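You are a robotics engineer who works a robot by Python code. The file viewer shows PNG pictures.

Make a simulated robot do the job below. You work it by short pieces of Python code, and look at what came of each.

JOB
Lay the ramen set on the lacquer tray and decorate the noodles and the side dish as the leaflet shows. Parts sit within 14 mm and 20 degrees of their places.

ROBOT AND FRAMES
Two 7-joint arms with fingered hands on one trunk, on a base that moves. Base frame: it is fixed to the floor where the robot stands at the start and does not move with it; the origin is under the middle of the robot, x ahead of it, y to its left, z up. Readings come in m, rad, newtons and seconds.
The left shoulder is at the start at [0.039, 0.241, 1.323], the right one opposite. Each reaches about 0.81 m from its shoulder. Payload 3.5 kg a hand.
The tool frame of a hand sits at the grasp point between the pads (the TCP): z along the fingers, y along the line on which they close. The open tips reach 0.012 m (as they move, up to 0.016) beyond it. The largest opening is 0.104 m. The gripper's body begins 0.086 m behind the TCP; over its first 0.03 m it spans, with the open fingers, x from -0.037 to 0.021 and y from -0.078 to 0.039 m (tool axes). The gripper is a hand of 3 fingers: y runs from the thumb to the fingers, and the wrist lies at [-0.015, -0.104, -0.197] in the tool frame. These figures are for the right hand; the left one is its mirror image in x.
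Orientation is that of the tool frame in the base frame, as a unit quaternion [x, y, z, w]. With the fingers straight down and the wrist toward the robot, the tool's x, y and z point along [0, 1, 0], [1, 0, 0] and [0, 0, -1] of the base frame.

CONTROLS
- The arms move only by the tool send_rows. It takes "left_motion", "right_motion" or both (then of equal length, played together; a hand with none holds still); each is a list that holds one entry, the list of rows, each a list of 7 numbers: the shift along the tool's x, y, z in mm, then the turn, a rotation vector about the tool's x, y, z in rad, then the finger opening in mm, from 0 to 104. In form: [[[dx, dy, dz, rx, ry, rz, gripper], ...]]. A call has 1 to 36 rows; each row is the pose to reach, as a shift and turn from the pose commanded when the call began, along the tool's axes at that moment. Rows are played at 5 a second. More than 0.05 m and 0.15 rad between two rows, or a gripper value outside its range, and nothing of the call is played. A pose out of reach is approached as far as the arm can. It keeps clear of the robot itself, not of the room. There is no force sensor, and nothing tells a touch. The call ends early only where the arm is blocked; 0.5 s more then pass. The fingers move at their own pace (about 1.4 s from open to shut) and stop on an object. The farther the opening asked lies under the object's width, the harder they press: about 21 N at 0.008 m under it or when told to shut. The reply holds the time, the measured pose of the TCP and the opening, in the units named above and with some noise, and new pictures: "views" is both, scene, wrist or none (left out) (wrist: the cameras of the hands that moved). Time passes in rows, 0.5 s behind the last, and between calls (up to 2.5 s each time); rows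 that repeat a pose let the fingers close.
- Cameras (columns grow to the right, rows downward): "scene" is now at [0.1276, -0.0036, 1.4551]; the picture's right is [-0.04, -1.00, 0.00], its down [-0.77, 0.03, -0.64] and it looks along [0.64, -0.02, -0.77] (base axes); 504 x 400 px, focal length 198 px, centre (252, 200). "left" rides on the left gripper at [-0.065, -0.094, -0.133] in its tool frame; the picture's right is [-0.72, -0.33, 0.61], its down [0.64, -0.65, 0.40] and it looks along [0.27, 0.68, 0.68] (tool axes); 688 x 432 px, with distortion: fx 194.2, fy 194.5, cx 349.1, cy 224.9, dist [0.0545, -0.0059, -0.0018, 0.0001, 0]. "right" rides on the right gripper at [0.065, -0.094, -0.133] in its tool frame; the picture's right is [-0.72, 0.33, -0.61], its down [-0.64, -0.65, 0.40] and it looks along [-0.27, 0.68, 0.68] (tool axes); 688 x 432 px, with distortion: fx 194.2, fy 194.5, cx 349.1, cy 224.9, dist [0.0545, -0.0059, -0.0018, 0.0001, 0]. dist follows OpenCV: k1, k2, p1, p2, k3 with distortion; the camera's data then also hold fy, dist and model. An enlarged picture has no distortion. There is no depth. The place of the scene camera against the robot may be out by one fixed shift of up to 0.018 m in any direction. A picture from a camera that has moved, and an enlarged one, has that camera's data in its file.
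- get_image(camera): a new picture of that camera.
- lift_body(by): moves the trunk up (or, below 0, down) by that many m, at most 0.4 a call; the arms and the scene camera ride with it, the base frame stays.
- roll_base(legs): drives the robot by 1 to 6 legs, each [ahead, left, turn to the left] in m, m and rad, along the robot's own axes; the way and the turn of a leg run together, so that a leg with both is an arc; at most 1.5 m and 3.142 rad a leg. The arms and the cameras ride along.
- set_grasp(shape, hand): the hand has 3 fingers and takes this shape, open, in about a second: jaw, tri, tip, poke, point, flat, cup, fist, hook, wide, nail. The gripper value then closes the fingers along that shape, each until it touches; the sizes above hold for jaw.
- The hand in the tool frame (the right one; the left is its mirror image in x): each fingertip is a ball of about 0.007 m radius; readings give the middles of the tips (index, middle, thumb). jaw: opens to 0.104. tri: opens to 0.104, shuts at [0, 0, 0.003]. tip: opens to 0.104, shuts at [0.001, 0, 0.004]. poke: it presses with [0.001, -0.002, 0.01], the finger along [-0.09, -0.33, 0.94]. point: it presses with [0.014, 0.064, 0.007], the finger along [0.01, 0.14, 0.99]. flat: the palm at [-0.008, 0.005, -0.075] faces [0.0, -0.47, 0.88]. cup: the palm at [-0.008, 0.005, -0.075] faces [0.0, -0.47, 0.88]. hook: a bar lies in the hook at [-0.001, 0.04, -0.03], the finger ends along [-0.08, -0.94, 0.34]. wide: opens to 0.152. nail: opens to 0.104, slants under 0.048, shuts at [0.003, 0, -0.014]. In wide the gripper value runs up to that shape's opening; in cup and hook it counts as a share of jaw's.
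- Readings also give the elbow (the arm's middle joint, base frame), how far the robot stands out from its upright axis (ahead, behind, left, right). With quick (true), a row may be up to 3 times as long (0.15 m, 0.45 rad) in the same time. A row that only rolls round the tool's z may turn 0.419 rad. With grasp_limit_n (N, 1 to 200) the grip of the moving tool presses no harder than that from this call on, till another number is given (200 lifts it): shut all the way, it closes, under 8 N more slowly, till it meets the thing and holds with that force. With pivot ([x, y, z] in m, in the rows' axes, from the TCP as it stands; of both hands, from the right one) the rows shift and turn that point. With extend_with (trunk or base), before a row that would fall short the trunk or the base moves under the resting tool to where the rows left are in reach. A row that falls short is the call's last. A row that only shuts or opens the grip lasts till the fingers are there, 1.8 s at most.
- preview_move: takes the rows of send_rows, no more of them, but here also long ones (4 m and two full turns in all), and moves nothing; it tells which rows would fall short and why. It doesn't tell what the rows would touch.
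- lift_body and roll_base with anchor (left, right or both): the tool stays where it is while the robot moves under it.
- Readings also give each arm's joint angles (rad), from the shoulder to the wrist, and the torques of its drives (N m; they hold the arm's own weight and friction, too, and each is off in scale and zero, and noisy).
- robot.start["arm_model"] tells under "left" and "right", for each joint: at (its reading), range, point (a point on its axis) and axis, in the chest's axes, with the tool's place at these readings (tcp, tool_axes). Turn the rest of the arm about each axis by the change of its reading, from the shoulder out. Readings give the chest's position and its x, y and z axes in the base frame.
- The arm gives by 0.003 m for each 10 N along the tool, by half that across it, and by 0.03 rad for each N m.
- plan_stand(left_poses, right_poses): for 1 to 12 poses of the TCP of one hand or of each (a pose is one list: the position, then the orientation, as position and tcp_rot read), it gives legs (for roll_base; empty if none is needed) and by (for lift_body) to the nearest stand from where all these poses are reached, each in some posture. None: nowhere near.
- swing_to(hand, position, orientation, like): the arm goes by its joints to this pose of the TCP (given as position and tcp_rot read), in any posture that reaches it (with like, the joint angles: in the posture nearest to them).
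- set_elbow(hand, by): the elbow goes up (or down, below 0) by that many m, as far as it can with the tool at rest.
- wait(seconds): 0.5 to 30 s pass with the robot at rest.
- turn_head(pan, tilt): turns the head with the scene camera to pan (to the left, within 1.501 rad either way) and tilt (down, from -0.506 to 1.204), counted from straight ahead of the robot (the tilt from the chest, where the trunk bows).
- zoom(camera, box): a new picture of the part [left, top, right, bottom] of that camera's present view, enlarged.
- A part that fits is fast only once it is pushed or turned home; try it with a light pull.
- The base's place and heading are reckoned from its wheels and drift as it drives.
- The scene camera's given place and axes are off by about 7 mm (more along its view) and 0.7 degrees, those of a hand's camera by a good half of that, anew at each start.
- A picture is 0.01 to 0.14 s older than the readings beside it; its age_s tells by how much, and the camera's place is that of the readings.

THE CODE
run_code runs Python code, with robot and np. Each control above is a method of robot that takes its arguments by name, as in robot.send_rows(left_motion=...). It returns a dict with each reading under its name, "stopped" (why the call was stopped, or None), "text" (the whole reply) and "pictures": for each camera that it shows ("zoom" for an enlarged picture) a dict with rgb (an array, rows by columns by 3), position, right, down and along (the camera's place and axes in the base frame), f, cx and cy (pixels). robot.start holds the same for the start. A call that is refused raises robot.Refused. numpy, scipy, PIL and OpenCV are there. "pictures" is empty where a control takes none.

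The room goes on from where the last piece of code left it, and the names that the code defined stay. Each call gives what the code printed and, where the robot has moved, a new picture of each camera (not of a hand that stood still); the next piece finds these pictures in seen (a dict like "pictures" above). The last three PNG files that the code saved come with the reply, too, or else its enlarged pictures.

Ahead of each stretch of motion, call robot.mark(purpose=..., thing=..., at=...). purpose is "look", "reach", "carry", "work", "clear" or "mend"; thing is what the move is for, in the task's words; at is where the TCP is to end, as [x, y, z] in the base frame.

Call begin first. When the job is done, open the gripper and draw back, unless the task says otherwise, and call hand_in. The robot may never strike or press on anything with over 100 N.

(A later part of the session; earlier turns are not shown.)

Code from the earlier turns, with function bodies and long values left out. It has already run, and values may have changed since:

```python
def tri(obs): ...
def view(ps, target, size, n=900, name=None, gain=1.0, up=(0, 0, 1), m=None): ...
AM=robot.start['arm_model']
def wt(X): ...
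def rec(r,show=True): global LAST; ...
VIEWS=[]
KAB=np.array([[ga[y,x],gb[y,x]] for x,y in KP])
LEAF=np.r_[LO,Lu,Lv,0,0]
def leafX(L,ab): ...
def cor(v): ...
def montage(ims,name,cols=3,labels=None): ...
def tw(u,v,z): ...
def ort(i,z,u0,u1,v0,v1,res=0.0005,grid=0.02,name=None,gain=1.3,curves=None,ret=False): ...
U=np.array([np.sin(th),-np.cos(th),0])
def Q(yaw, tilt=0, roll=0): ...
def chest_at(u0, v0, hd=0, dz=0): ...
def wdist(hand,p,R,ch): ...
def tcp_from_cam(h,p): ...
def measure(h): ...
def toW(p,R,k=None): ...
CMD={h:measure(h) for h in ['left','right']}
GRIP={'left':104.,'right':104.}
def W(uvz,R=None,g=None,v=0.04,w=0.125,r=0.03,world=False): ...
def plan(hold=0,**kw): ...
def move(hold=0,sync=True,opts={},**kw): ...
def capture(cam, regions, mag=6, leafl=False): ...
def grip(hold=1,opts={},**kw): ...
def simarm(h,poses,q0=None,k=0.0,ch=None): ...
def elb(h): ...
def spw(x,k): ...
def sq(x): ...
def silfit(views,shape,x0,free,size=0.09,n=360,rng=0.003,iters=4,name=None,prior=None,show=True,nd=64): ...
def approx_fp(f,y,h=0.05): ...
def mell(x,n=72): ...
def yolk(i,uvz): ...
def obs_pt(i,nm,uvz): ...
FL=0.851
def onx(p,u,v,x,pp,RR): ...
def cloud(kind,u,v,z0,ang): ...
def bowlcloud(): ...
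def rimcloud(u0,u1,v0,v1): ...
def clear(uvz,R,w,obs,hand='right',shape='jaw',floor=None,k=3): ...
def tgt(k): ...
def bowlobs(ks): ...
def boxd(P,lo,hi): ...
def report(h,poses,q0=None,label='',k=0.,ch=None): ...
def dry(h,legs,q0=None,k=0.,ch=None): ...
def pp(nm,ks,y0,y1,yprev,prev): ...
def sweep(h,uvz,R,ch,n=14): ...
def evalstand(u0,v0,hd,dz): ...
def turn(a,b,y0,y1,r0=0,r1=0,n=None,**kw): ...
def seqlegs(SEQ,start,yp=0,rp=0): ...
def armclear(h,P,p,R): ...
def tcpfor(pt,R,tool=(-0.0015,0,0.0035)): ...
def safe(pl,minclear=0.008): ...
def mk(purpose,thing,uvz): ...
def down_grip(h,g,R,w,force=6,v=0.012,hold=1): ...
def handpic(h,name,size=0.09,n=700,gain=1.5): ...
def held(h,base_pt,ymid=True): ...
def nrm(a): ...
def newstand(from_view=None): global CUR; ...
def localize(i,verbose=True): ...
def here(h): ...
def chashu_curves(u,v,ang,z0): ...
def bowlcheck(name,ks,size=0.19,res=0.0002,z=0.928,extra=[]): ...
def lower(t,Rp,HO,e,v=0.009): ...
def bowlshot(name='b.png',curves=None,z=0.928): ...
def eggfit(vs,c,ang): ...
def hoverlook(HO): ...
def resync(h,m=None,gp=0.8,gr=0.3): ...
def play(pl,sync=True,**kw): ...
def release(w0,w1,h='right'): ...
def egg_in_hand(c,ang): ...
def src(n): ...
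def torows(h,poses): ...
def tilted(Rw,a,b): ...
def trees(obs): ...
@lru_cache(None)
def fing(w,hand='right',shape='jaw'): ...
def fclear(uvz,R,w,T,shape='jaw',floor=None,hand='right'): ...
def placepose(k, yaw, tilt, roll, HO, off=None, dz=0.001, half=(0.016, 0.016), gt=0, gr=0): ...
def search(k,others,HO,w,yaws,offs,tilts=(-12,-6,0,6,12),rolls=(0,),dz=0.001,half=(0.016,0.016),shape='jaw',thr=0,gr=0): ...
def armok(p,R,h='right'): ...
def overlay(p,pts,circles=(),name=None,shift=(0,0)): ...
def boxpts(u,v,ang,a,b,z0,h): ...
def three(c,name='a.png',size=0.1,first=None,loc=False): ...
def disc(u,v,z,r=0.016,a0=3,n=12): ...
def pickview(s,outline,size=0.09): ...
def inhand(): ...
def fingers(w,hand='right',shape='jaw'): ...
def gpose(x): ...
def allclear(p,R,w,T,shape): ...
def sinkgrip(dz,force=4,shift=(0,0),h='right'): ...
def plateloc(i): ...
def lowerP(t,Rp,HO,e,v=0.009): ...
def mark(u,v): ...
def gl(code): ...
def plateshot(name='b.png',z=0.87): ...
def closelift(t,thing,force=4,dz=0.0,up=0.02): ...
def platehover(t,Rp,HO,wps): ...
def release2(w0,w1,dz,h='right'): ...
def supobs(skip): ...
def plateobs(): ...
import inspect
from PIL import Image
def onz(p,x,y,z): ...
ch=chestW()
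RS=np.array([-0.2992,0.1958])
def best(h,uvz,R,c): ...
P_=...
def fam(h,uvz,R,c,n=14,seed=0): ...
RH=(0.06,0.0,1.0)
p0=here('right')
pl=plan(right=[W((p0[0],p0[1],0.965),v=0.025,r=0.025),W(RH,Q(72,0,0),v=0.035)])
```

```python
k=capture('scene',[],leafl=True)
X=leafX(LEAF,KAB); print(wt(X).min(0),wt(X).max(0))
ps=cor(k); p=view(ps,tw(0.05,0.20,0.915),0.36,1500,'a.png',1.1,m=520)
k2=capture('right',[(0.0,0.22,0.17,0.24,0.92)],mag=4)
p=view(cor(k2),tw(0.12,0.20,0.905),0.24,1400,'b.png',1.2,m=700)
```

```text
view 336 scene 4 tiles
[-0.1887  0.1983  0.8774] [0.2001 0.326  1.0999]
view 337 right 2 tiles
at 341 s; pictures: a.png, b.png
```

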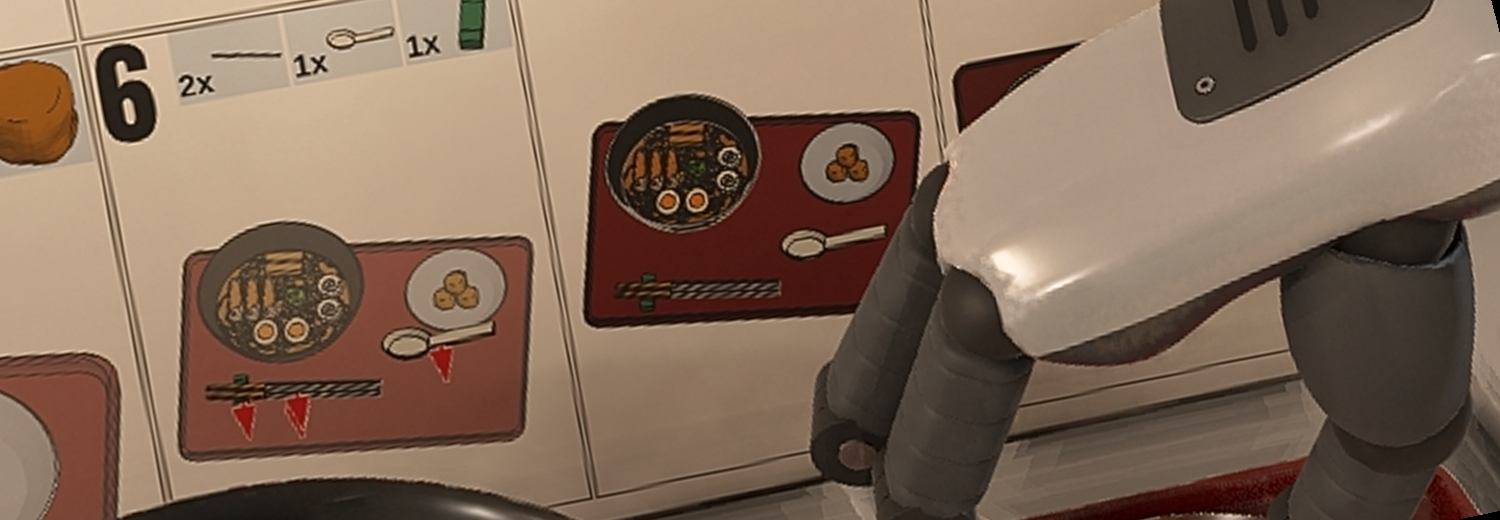

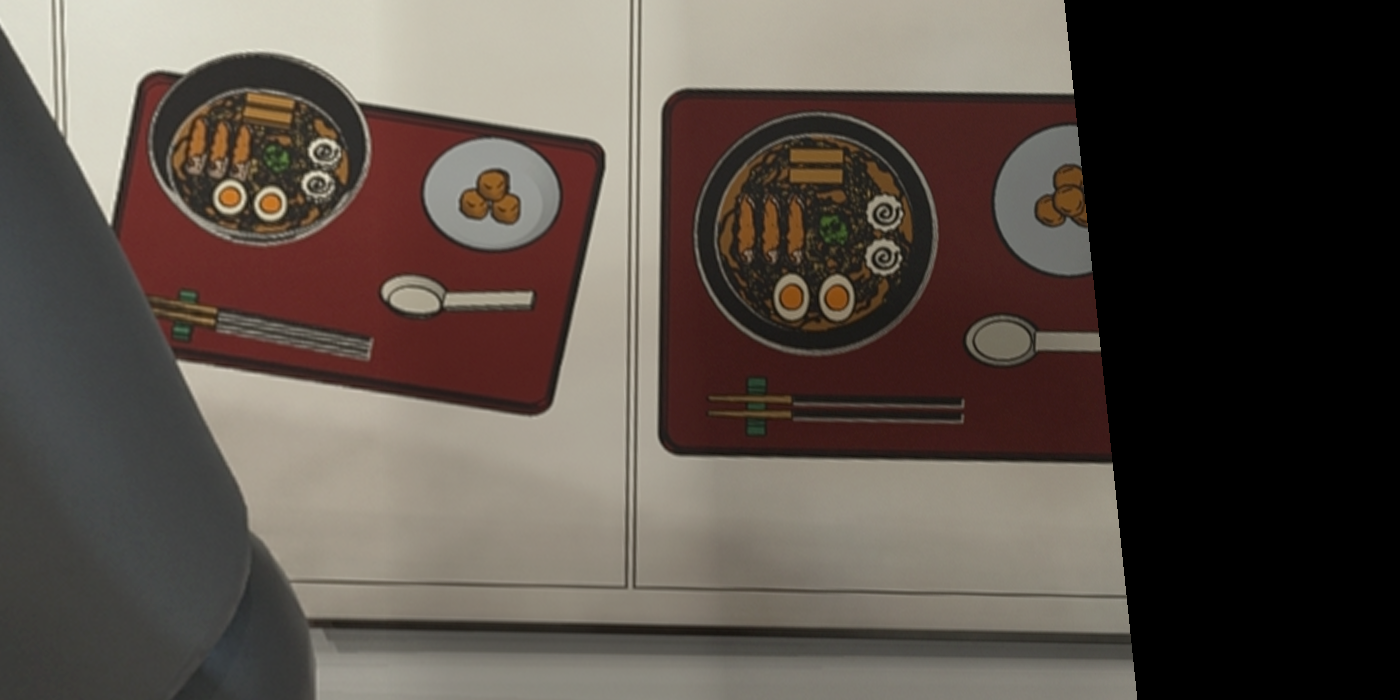

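```python
RR1=Q(-83.7,1.2,13.5); NTL=(-0.0017,-0.001,-0.013)
PRS=tcpfor((RS[0],RS[1],FL+0.0085),RR1,NTL); print(PRS)
mk('reach','chopstick rest',PRS)
rec(robot.set_grasp(shape='nail',hand='left'),False); GRIP['left']=104; resync('left')
pl=plan(left=[W(PRS+[-0.005,-0.012,0.075],RR1,34,v=0.035),W(PRS+[0,0,0.022],RR1,27,v=0.02)])
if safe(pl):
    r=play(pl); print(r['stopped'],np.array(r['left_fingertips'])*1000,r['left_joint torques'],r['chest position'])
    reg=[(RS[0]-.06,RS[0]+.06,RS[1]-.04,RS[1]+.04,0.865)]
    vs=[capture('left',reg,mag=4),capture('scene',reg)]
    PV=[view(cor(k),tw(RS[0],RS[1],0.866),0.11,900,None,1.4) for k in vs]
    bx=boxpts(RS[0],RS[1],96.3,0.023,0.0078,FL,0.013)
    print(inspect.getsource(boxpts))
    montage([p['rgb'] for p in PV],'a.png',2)
```

```text
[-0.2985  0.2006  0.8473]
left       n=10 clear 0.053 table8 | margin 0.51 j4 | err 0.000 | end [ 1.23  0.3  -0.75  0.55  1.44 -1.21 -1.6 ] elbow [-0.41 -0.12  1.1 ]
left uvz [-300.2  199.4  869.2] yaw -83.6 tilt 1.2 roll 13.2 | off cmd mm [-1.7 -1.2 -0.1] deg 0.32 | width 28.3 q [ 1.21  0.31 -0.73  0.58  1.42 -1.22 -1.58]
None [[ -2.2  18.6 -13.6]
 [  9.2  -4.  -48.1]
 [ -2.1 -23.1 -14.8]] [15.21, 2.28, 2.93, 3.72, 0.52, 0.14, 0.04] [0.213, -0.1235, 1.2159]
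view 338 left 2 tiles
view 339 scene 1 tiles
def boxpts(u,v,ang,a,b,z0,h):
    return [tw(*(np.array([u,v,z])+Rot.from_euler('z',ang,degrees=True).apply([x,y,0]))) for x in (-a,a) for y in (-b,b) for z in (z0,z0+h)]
at 345 s; pictures: scene, left, a.png
```

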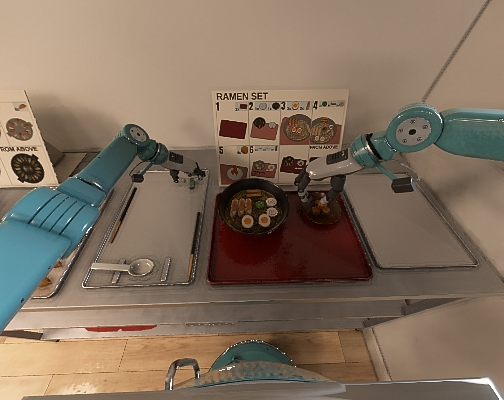

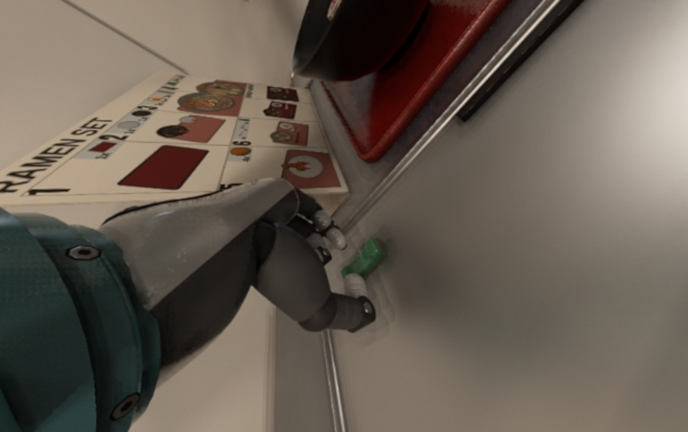

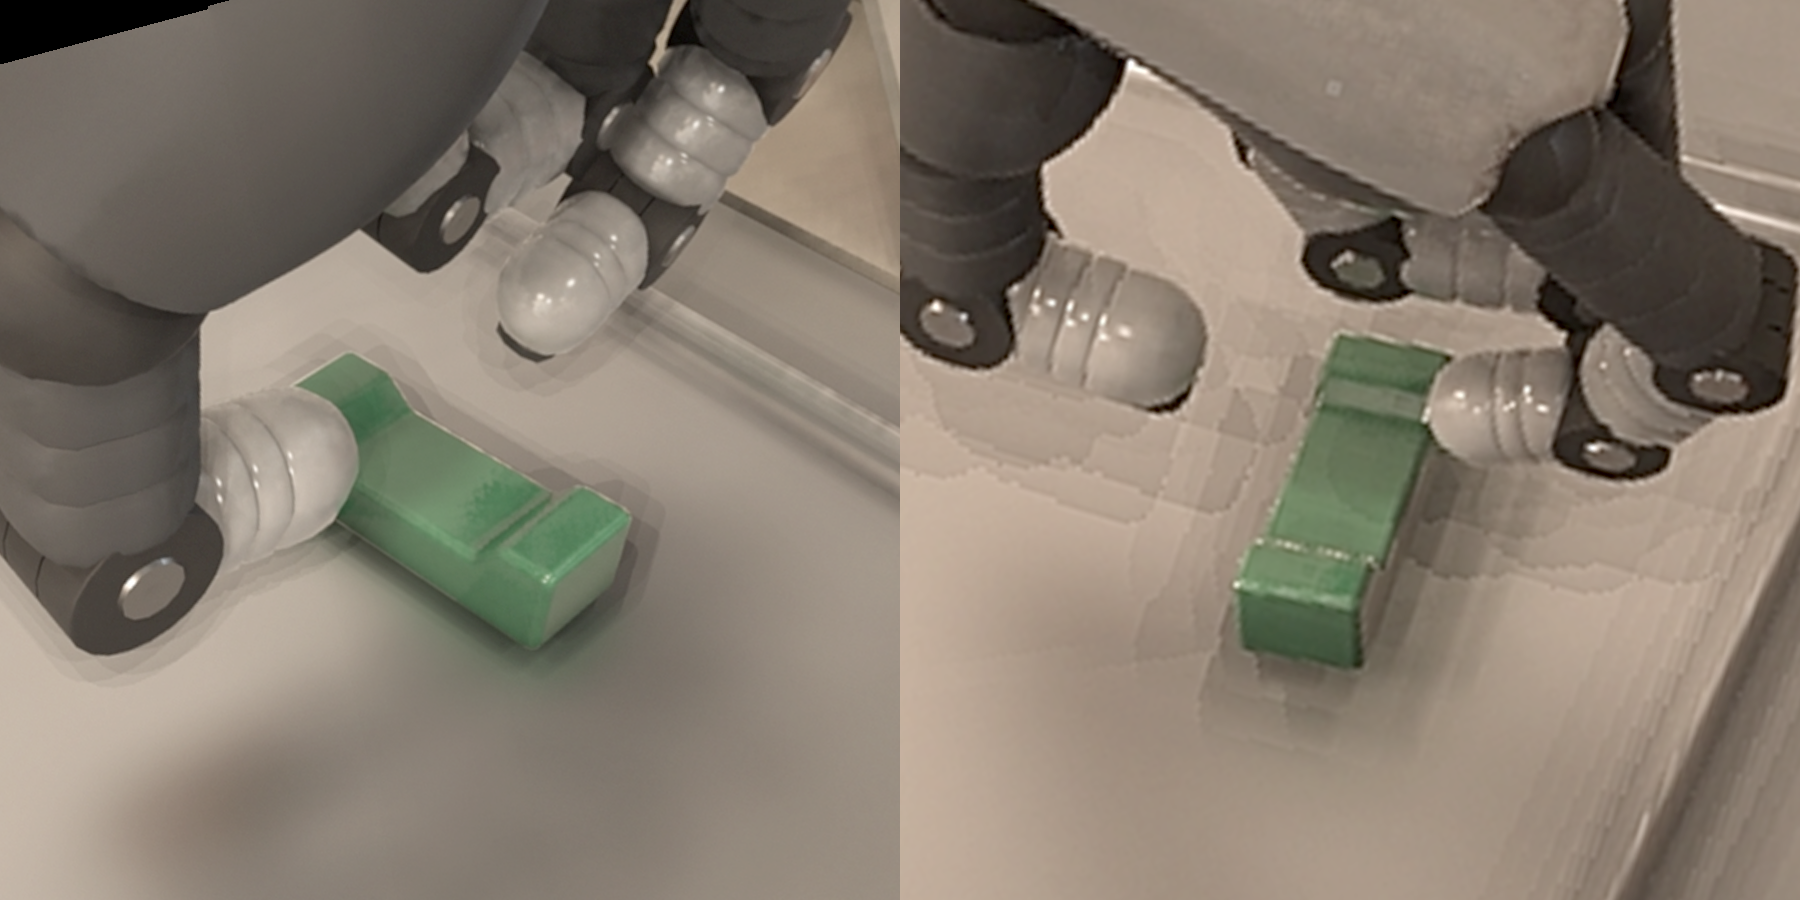

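```python
def ballsW(h,offs=None):
    p_,R_=toW(*measure(h)); f=np.array(LAST[h+'_fingertips'])
    return p_,R_,[p_+R_.apply(f[0]),p_+R_.apply(f[2])]
p_,R_,B=ballsW('left')
print([wt(b).round(4) for b in B])
ims=[overlay(p,bx+B,[(B[0],.007),(B[1],.0078)]) for p in PV]; montage(ims,'a.png',2)
A_=PV[0]
for nm_,a,z in [('NLb',(535,649),FL),('NRb',(615,582),FL),('NLt',(546,585),0.864),('NRt',(633,511),0.864),('FRt',(350,352),0.864)]: print(nm_,onz(A_,*a,z).round(4))
for nm_,a,b in [('NLb',(535,649),(342,652)),('NRb',(615,582),(462,668)),('NLt',(546,585),(334,588)),('NRt',(633,511),(460,604)),('FRt',(350,352),(552,355)),('sadFR',(412,412),(530,428))]:
    X,e=tri([(PV[0],*a),(PV[1],*b)]); print(nm_,wt(X).round(4),e)
for nm_,a,b in [('idx',(548,303),(576,413)),('th',(285,462),(246,347))]:
    X,e=tri([(PV[0],*a),(PV[1],*b)]); print(nm_,wt(X).round(4),e,(R_.inv().apply(X-p_)*1000).round(1))
```

```text
[array([-0.2814,  0.1962,  0.8823]), array([-0.3228,  0.1914,  0.8826])]
NLb [-0.3039  0.1749  0.851 ]
NRb [-0.2887  0.1764  0.851 ]
NLt [-0.3047  0.1729  0.864 ]
NRt [-0.2885  0.175   0.864 ]
FRt [-0.2946  0.2218  0.864 ]
NLb [-0.3042  0.1741  0.8506] [0.0009, 0.0009]
NRb [-0.2893  0.1756  0.8514] [0.0005, 0.0005]
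NLt [-0.3045  0.1726  0.8628] [0.001, 0.001]
NRt [-0.289   0.1742  0.8639] [0.0007, 0.0007]
FRt [-0.295   0.2205  0.8638] [0.0011, 0.0011]
sadFR [-0.2938  0.2095  0.8603] [0.0004, 0.0004]
idx [-0.2827  0.1959  0.879 ] [0.0011, 0.0011] [ -3.1  17.2 -10.5]
th [-0.3243  0.1927  0.8788] [0.0013, 0.0013] [ -1.5 -24.5 -10.8]
at 345 s; pictures: a.png
```

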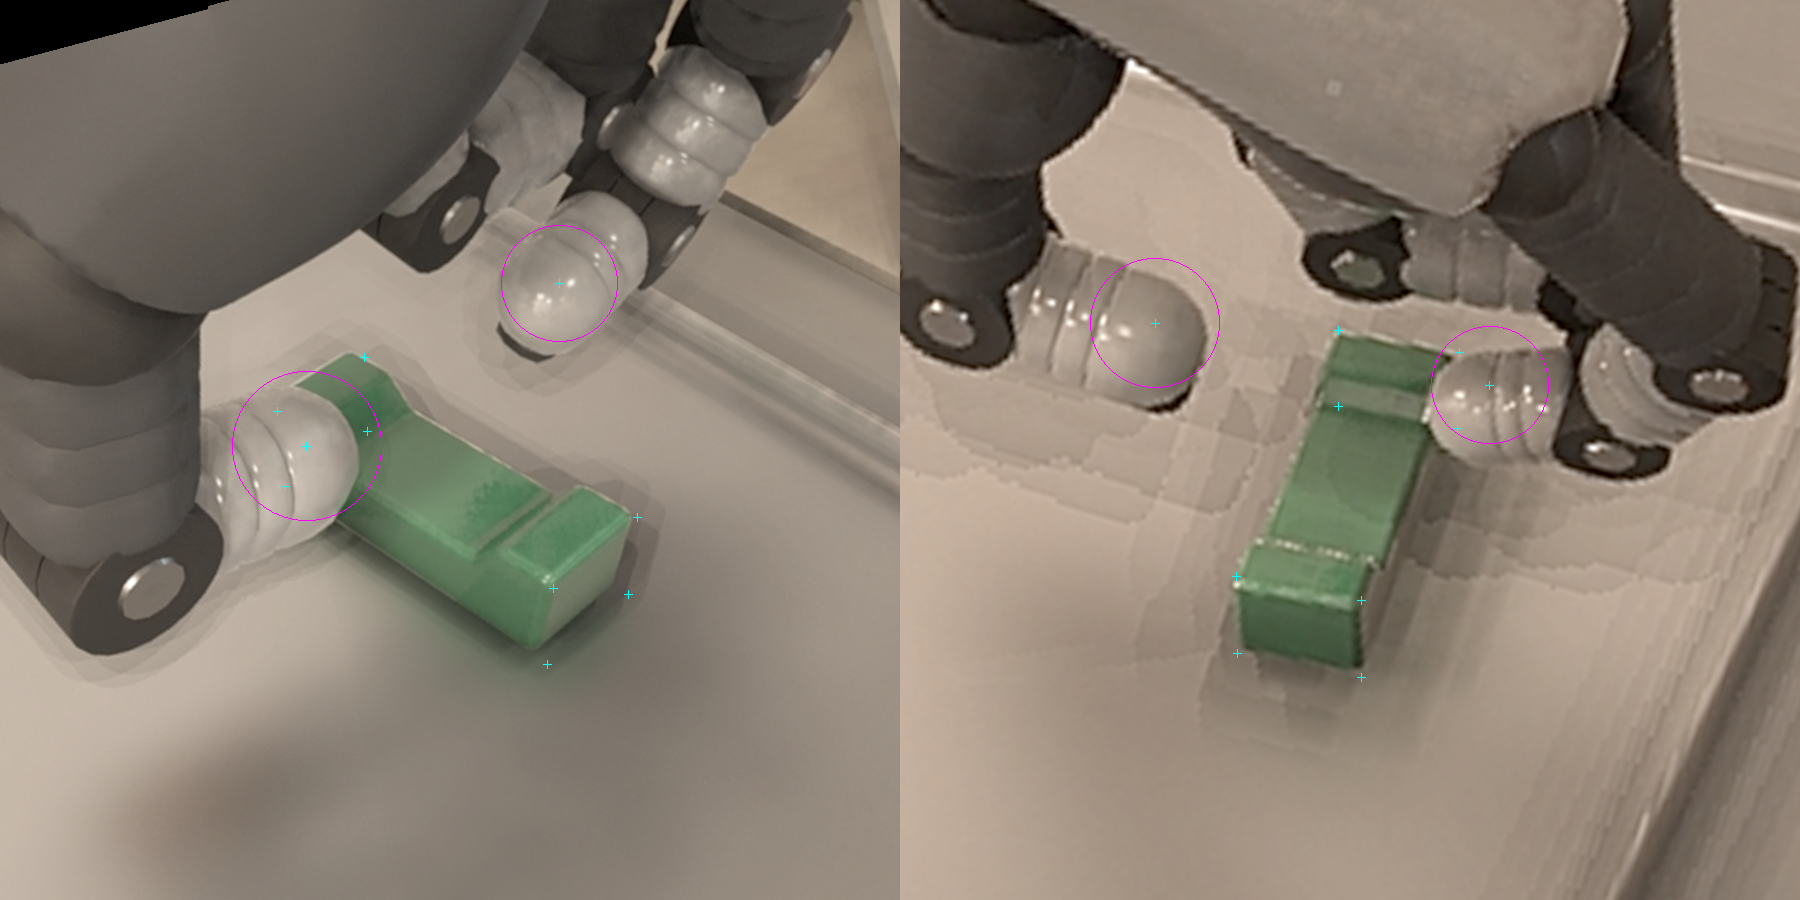

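```python
PRS=np.array([-0.2965,0.2022,0.8490]); mk('reach','chopstick rest',PRS)
pl=plan(left=[W(PRS+[0,0,0.012],RR1,27,v=0.008,r=0.004),W(PRS,RR1,27,v=0.006)])
if safe(pl):
    r=play(pl,False); print(r['stopped'],r['left_joint torques'])
    r=grip(1,opts=dict(grasp_limit_n=5),left=0); print(np.array(r['left_fingertips'])*1000,r['left_joint torques'])
    vs=[capture('left',reg,mag=4),capture('scene',reg)]
    PV=[view(cor(k),tw(RS[0],RS[1],0.86),0.11,900,None,1.4) for k in vs]
    montage([overlay(p,boxpts(-0.2992,0.1975,96.3,0.0235,0.0078,FL,0.013)) for p in PV],'a.png',2)
```

```text
left       n=5 clear 0.032 table8 | margin 0.33 j4 | err 0.000 | end [ 1.26  0.23 -0.72  0.37  1.44 -1.18 -1.72] elbow [-0.38 -0.11  1.11]
left uvz [-295.6  202.5  848.1] yaw -83.6 tilt 1.3 roll 13.2 | off cmd mm [ 0.9  0.3 -0.9] deg 0.36 | width 27.3 q [ 1.25  0.23 -0.72  0.39  1.43 -1.18 -1.7 ]
None [16.28, 1.19, 2.65, 3.34, 0.61, 0.08, -0.05]
left uvz [-295.1  203.4  848.5] yaw -83.5 tilt 1.3 roll 13.3 | off cmd mm [ 1.4  1.2 -0.5] deg 0.32 | width 10.6 q [ 1.25  0.24 -0.72  0.39  1.43 -1.18 -1.7 ]
[[ -4.   12.1 -12.5]
 [  9.2  -3.2 -51.6]
 [ -3.2 -15.  -15.2]] [15.5, 1.68, 2.27, 3.55, 0.53, 0.0, 0.02]
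view 340 left 3 tiles
view 341 scene 1 tiles
at 348 s; pictures: scene, left, a.png
```

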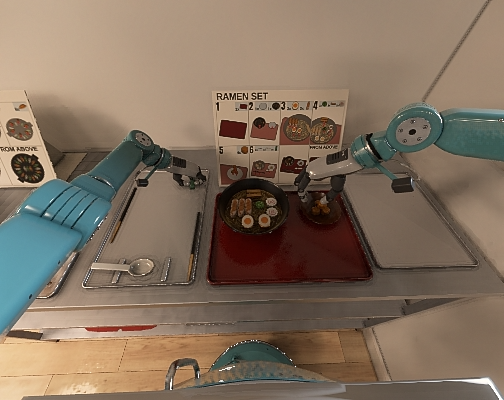

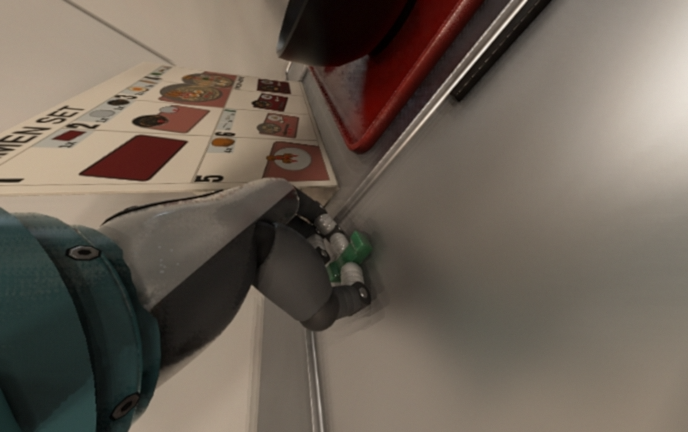

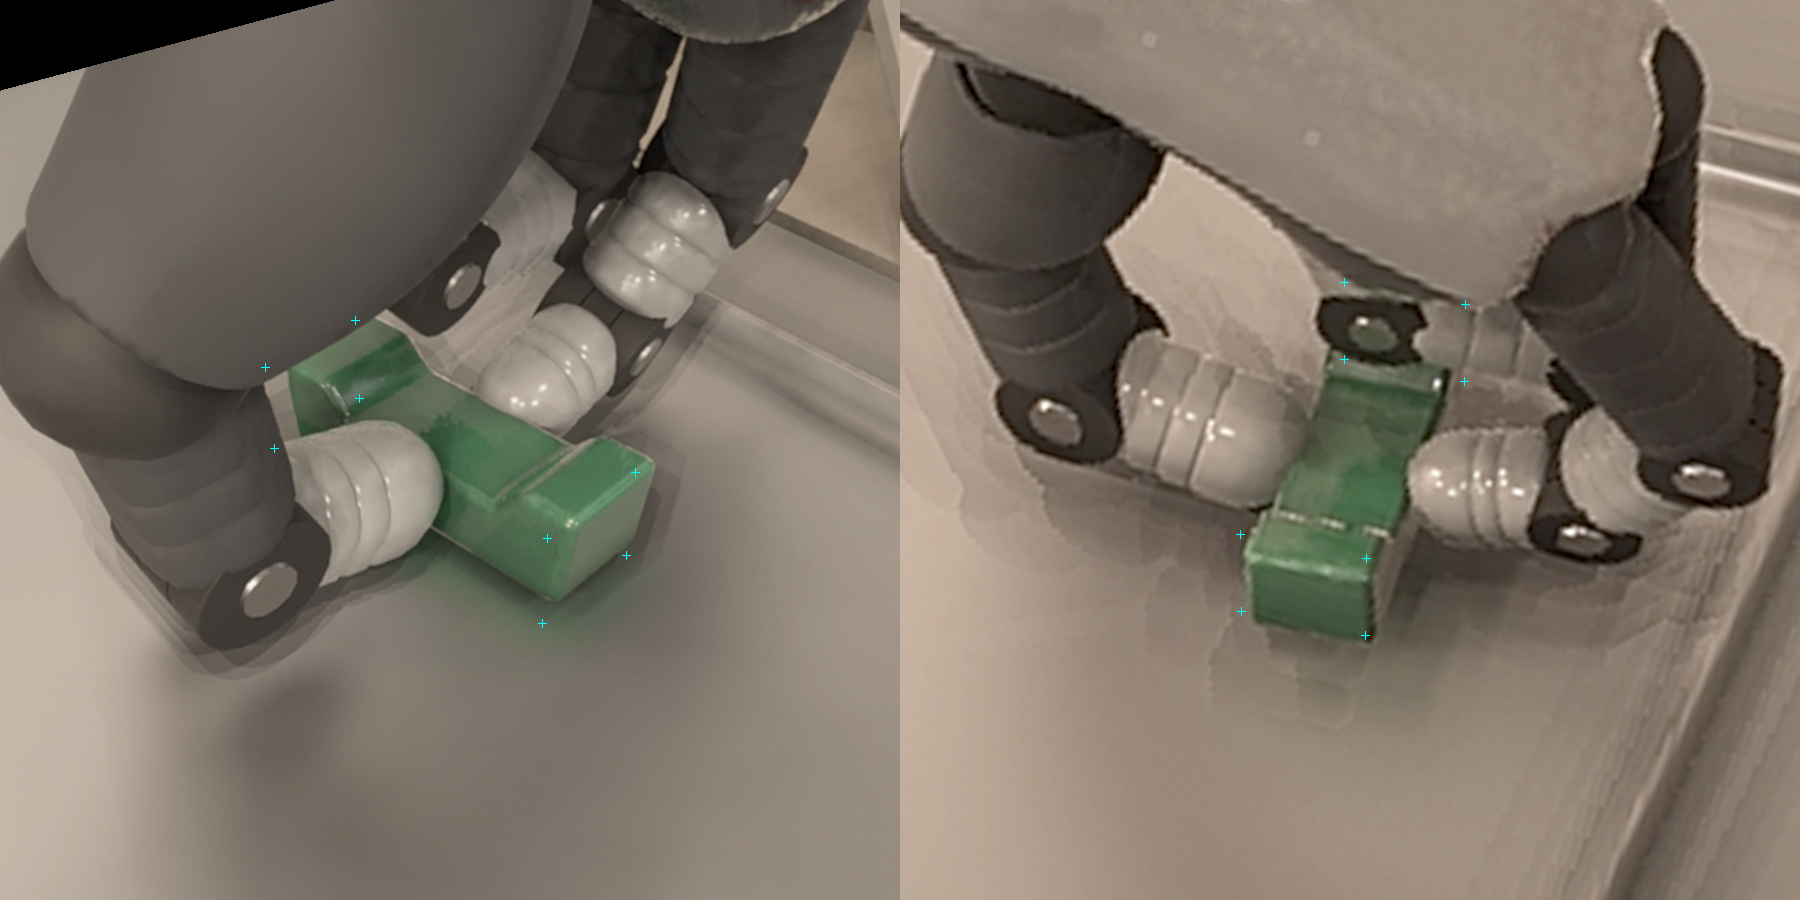

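```python
vsb=vs; PVb=PV
A_=PV[0]; c_=[onz(A_,*a,z) for a,z in [((552,601),FL),((573,525),0.864),((655,463),0.864),((289,370),0.864)]]; print(np.round(c_,4))
RC=(c_[2]+c_[3])/2; print('centre',RC)
HO=held('left',(RC[0],RC[1],FL),False)
mk('carry','chopstick rest',(-0.13,-0.103,0.851))
p0=wt(toW(*CMD['left'])[0])
r=move(False,sync=False,left=[W(p0+[0,-0.002,0.026],v=0.008)]); print(np.array(r['left_fingertips'])*1000,r['left_joint torques'])
def handview(h,k,pt,size=0.1,n=900,gain=1.4):
    p_,R_=toW(*tcp_from_cam(h,VIEWS[k]['tiles'][0]),VIEWS[k]['stand']); return view(cor(k),p_+R_.apply(pt),size,n,None,gain,up=R_.apply([0,0,-1]))
reg=[(RS[0]-.05,RS[0]+.05,RS[1]-.04,RS[1]+.04,0.885)]
vs=[capture('left',reg,mag=4),capture('scene',reg)]
montage([handview('left',vsb[0],(0,0,-.01),0.1,600)['rgb'],handview('left',vs[0],(0,0,-.01),0.1,600)['rgb'],view(cor(vs[1]),tw(RS[0],RS[1],0.882),0.1,600,None,1.4)['rgb']],'a.png',3)
```

```text
[[-0.3011  0.1752  0.851 ]
 [-0.3008  0.1731  0.864 ]
 [-0.2859  0.1747  0.864 ]
 [-0.3075  0.2177  0.864 ]]
centre [-0.2967  0.1962  0.864 ]
held at [-6.2 -2.4 -4.1]
left uvz [-294.7  200.2  874.3] yaw -83.5 tilt 1.2 roll 13.1 | off cmd mm [ 1.8  0.  -0.7] deg 0.39 | width 10.5 q [ 1.21  0.31 -0.72  0.6   1.41 -1.23 -1.56]
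[[ -3.1  12.1 -13.3]
 [  9.1  -4.1 -56.3]
 [ -3.2 -15.  -15.2]] [16.08, 2.13, 3.23, 3.63, 0.58, 0.08, -0.01]
view 342 left 2 tiles
view 343 scene 1 tiles
at 349 s; pictures: scene, left, a.png
```

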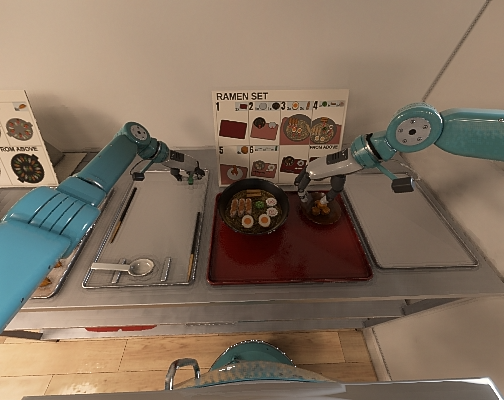

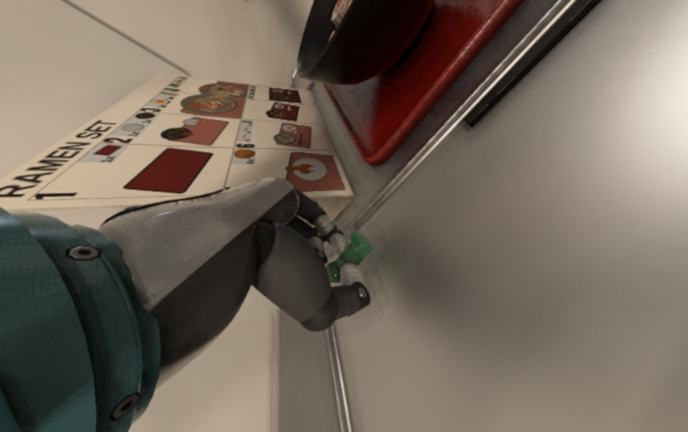

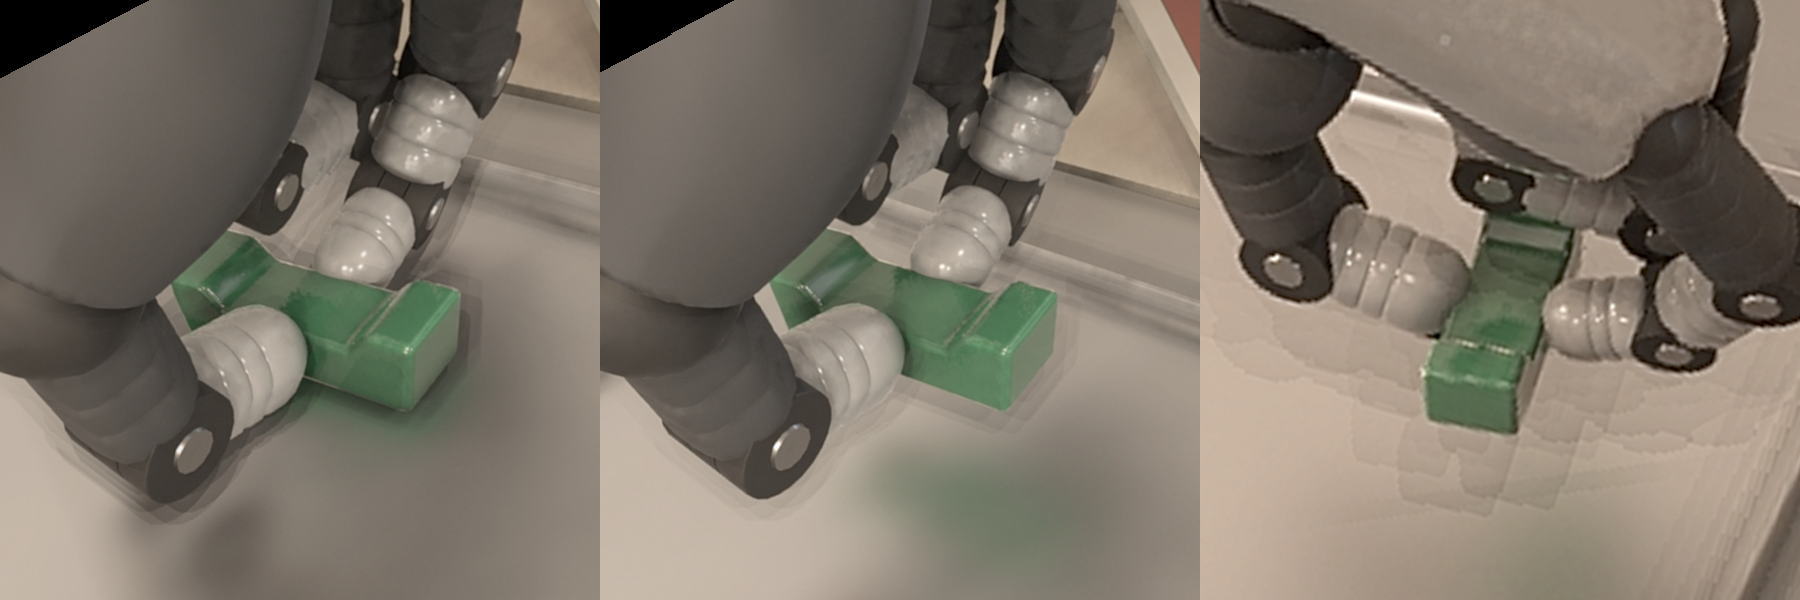

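```python
from scipy.spatial import cKDTree
BC=np.array([-0.0865,0.0355])
# conservative bowl body: cylinder of the rim radius from z 0.905 up, cone below
tt_=np.linspace(0,2*np.pi,360); BW=np.concatenate([np.c_[BC[0]+r_*np.cos(tt_),BC[1]+r_*np.sin(tt_),0*tt_+z_] for z_,r_ in zip(np.linspace(0.86,0.939,30),np.interp(np.linspace(0.86,0.939,30),[0.86,0.88,0.91,0.939],[0.055,0.078,0.094,0.0995]))]); BWT=cKDTree(BW)
def handpts(w,h,shape):
    S=[s for s in fingers(w,h,shape).values()]; sg=1 if h=='right' else -1; E=[]
    for t in np.linspace(0,1,6):
        for x in (0.010,-0.012): E.append([sg*x,(w*.4+36)/1000*(1-t)+0.030*t,-0.040-0.046*t,0.010])
        E.append([sg*-0.003,(-w*.35-42)/1000*(1-t)-0.052*t,-0.05-0.04*t,0.017])
    for z_ in (-0.096,-0.116,-0.13):
        for y in np.linspace(-0.066,0.027+(z_+0.096)*.6,7):
            for x in (0.011,-0.025): E.append([sg*x,y,z_,0.012])
    return np.concatenate(S+[np.array(E)])
def bowlclear(ps,h,shape,w=None):
    out=[]
    for p,R,g in ps:
        S=handpts(g if w is None else w,h,shape); P=wt(p+R.apply(S[:,:3])); out.append((BWT.query(P)[0]-S[:,3]).min())
    return (np.array(out)*1000).round(0)
RR2=Q(-92,1.2,13.2); PR2=tcpfor((-0.130,-0.108,0.853),RR2,HO); print(PR2)
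mk('carry','chopstick rest',PR2)
pl=plan(left=[W((-0.29,0.16,0.884),v=0.025),W((-0.275,-0.10,0.884),RR2,v=0.035,r=0.07),W(PR2+[-0.025,-0.002,0.028],v=0.028,r=0.015),W(PR2+[0,0,0.012],v=0.012)])
print(bowlclear(pl['left'],'left','nail',15),bowlclear([(tw(*PR2),RR2,27)],'left','nail'))
safe(pl)
```

```text
[-0.1273 -0.1011  0.8505]
[107.  90.  72.  58.  50.  47.  48.  56.  68.  70.  61.  49.  39.  33.  32.  32.  31.] [26.]
left       n=17 clear 0.031 bowl8 | margin 0.25 j4 | err 0.000 | end [ 0.57  0.55 -0.91  2.17  0.87 -1.24 -0.55] elbow [-0.47 -0.26  0.98]
at 349 s; pictures: scene
```

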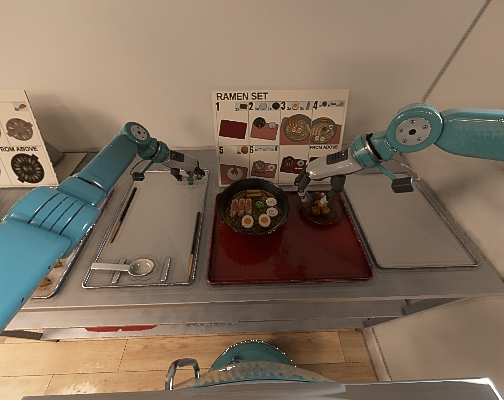

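```python
r=play(pl); print(r['stopped'],np.array(r['left_fingertips'])*1000,r['left_joint torques'],r['left_elbow'])
reg=[(-0.19,-0.07,-0.15,-0.07,0.868)]
vs=[capture('left',reg,mag=4),capture('scene',reg),capture('right',reg,mag=6)]
PV=[view(cor(k),tw(-0.13,-0.108,0.868),0.11,600,None,1.5) for k in vs]
montage([overlay(p,boxpts(-0.13,-0.108,90,0.0235,0.0078,0.865,0.013)) for p in PV],'a.png',3)
```

```text
left uvz [-125.  -101.2  861.4] yaw -92.0 tilt 1.1 roll 13.3 | off cmd mm [ 2.3 -0.  -1.1] deg 0.17 | width 11.0 q [ 0.6   0.56 -0.95  2.17  0.86 -1.22 -0.52]
None [[ -3.1  12.1 -13.3]
 [  9.1  -4.1 -56.3]
 [ -3.2 -15.  -15.2]] [7.62, 1.94, 4.26, 4.09, 0.22, 0.65, -0.04] [0.2819, 0.2826, 0.9804]
view 344 left 3 tiles
view 345 scene 1 tiles
view 346 right 2 tiles
at 353 s; pictures: scene, left, a.png
```

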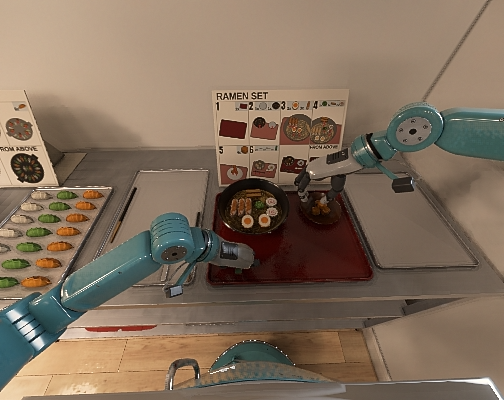

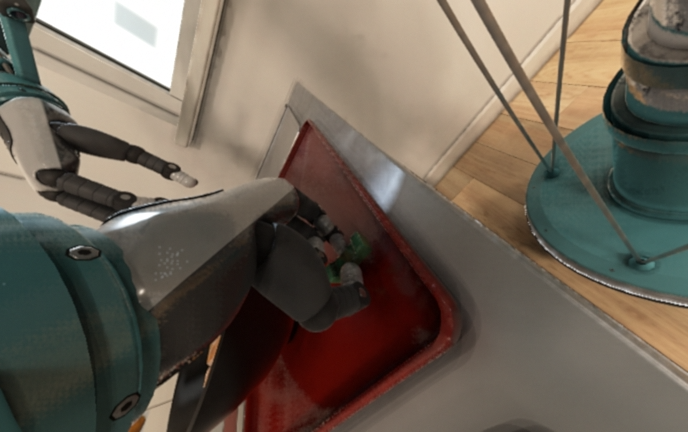

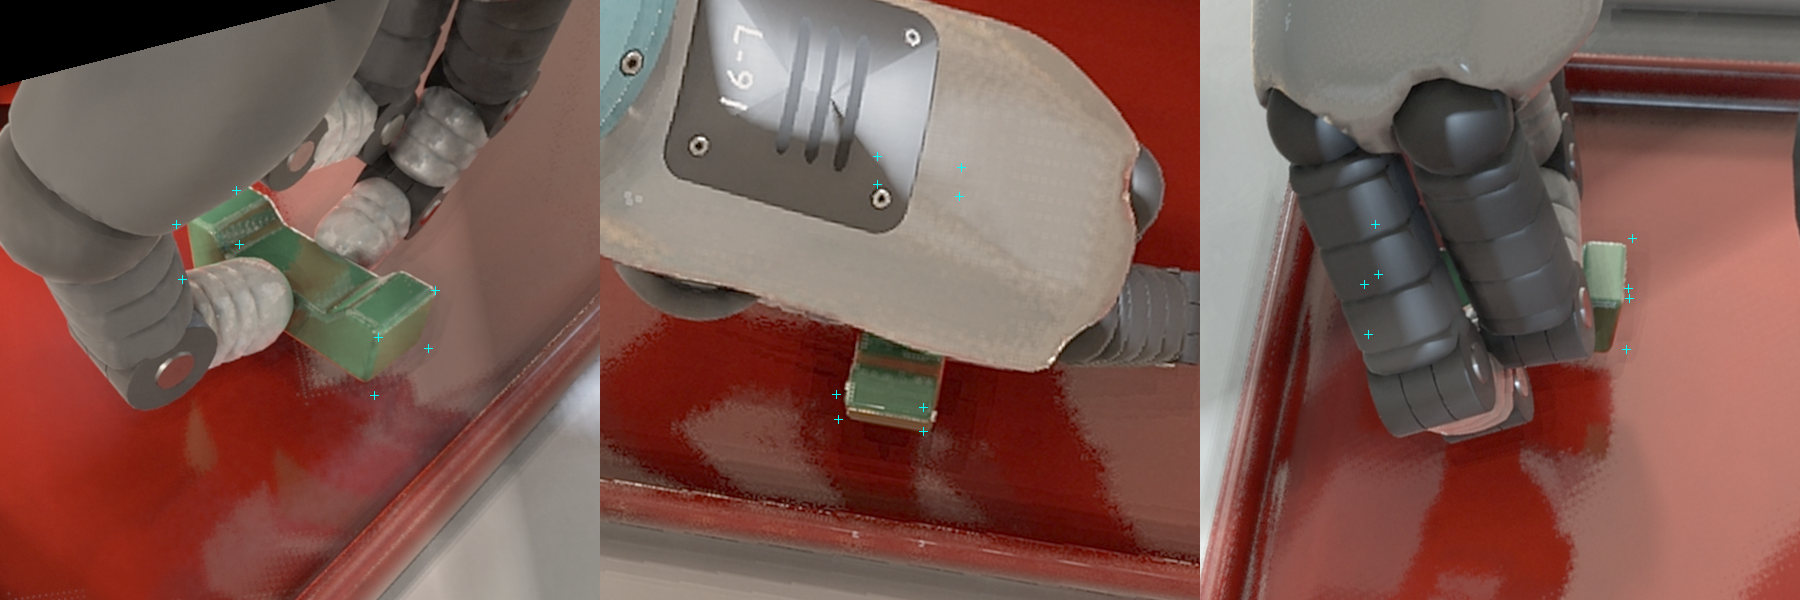

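```python
PR2b=PR2+[-0.0008,0.001,0.0]
r=move(sync=False,left=[W(PR2b,RR2,v=0.005)]); print(np.array(r['left_fingertips'])*1000,r['left_joint torques'])
vs2=[capture('left',reg,mag=4),capture('scene',reg),capture('right',reg,mag=6)]
PV=[view(cor(k),tw(-0.13,-0.108,0.858),0.11,600,None,1.6) for k in vs2]
montage([overlay(p,boxpts(-0.13,-0.108,90,0.0235,0.0078,0.853,0.013)) for p in PV],'a.png',3)
```

```text
left uvz [-128.5  -99.8  850.9] yaw -92.0 tilt 1.1 roll 13.3 | off cmd mm [-0.4  0.4  0.3] deg 0.18 | width 11.0 q [ 0.58  0.57 -0.95  2.15  0.86 -1.19 -0.55]
[[ -3.1  12.1 -13.3]
 [  9.1  -4.1 -56.3]
 [ -3.2 -15.  -15.2]] [7.4, 2.08, 4.12, 3.88, 0.19, 0.64, -0.05]
view 347 left 3 tiles
view 348 scene 1 tiles
view 349 right 2 tiles
at 354 s; pictures: scene, left, a.png
```

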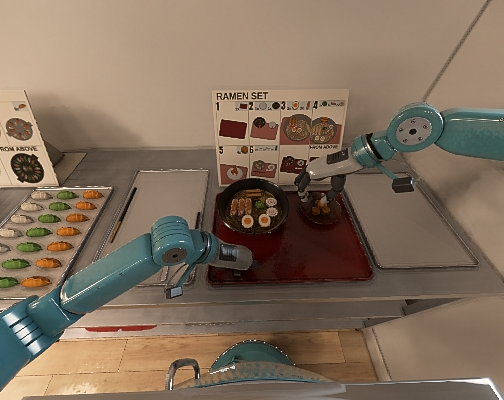

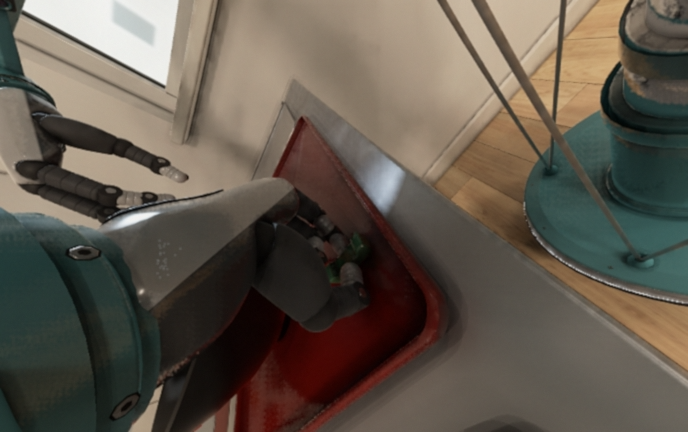

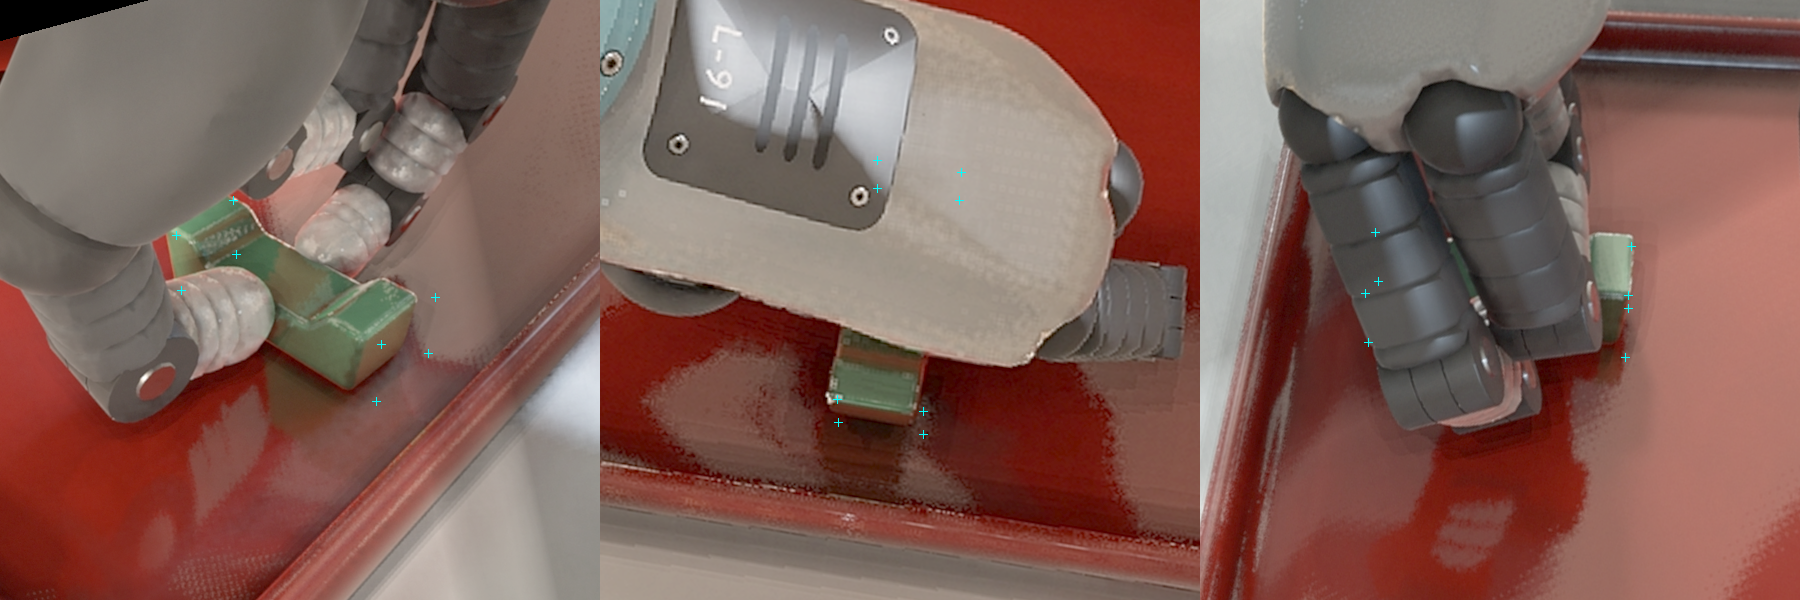

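```python
SPH=np.array([-0.44,-0.108,0.955]); RSP=Q(-179,0,-16)
mk('clear','chopstick rest',SPH)
release2(17,27,0.0007,'left')
p0=wt(toW(*CMD['left'])[0])
pl=plan(left=[W((p0[0],p0[1],0.905),v=0.018,r=0.025),W((-0.30,-0.10,0.955),Q(-125,0,0),34,v=0.04,r=0.08),W(SPH,RSP,v=0.04)])
print(bowlclear(pl['left'],'left','nail')); safe(pl)
for k_ in (0,0.3): report('left',pl['left'],k=k_)
print(robot.preview_move(left_motion=[torows('left',pl['left'])])['text'])
```

```text
left uvz [-127.3  -99.6  849.9] yaw -92.0 tilt 1.1 roll 13.3 | off cmd mm [0.8 0.5 0.1] deg 0.19 | width 26.7 q [ 0.58  0.56 -0.96  2.15  0.85 -1.18 -0.55]
[ 21.1  -4.7 -22.2]
[ 28.  28.  25.  30.  43.  63.  87. 114. 136. 153. 171. 189. 201. 211. 217. 222. 225.]
left       n=17 clear 0.029 bowl8 | margin 0.00 j6 | err 0.028 | end [ 1.48  0.97 -1.54  1.84  1.8  -2.01 -2.08] elbow [-0.57 -0.2   1.17]
           n=17 clear 0.029 bowl8 | margin 0.00 j6 | err 0.028 | end [ 1.48  0.97 -1.54  1.84  1.8  -2.01 -2.08] elbow [-0.57 -0.2   1.17]
           n=17 clear 0.029 bowl8 | margin 0.20 j6 | err 0.000 | end [ 1.89  0.91 -2.08  1.84  1.96 -1.8  -2.16] elbow [-0.56 -0.19  1.24]
every row is in reach
left fingertips at the last pose, as now bent (base frame): [[0.41, 0.276, 0.97], [0.439, 0.262, 0.999], [0.452, 0.286, 0.971]]
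at 356 s; pictures: scene, left
```

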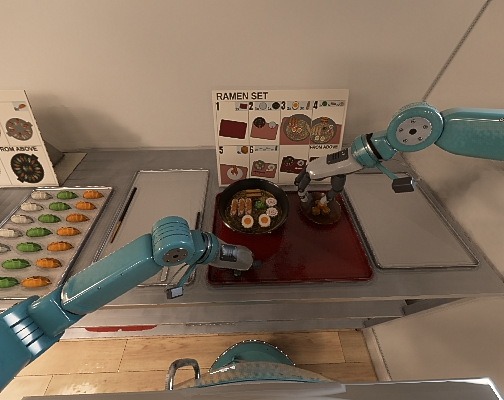

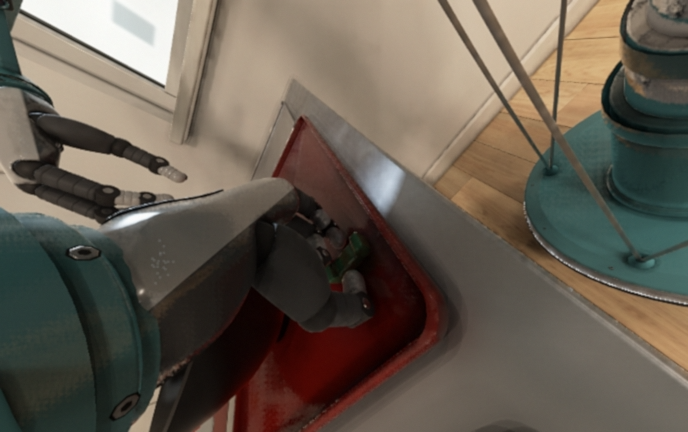

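```python
for tl in (-8,-4,1):
    print('pick tilt',tl,[bowlclear([(tw(u_,-0.016,0.852),Q(90.5,tl),14)],'right','nail')[0] for u_ in (-0.262,-0.275,-0.29)])
for u_ in (-0.058,-0.044,-0.03,-0.015):
    print('place u',u_,[ (tl,bowlclear([(tw(u_,-0.1017,0.855),Q(0,tl),18)],'right','nail')[0],bowlclear([(tw(u_,-0.114,0.862),Q(0,tl),18)],'left','nail')[0]) for tl in (1,4,8)])
# red tray near rim profile from the left camera
a=ort(vs2[0],0.863,-0.16,-0.08,-0.17,-0.12,res=0.0001,grid=0.005,gain=1.8); b=ort(vs2[1],0.863,-0.16,-0.08,-0.17,-0.12,res=0.0001,grid=0.005,gain=1.8); c=ort(vs2[2],0.863,-0.16,-0.08,-0.17,-0.12,res=0.0001,grid=0.005,gain=1.8)
Image.fromarray(np.vstack([a,b,c])).save('a.png')
```

```text
pick tilt -8 [np.float64(20.0), np.float64(31.0), np.float64(45.0)]
pick tilt -4 [np.float64(12.0), np.float64(23.0), np.float64(37.0)]
pick tilt 1 [np.float64(2.0), np.float64(14.0), np.float64(28.0)]
place u -0.058 [(1, np.float64(-3.0), np.float64(6.0)), (4, np.float64(-1.0), np.float64(7.0)), (8, np.float64(1.0), np.float64(10.0))]
place u -0.044 [(1, np.float64(0.0), np.float64(9.0)), (4, np.float64(2.0), np.float64(10.0)), (8, np.float64(4.0), np.float64(12.0))]
place u -0.03 [(1, np.float64(5.0), np.float64(13.0)), (4, np.float64(7.0), np.float64(15.0)), (8, np.float64(9.0), np.float64(17.0))]
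place u -0.015 [(1, np.float64(12.0), np.float64(20.0)), (4, np.float64(14.0), np.float64(21.0)), (8, np.float64(15.0), np.float64(23.0))]
at 356 s; pictures: a.png
```

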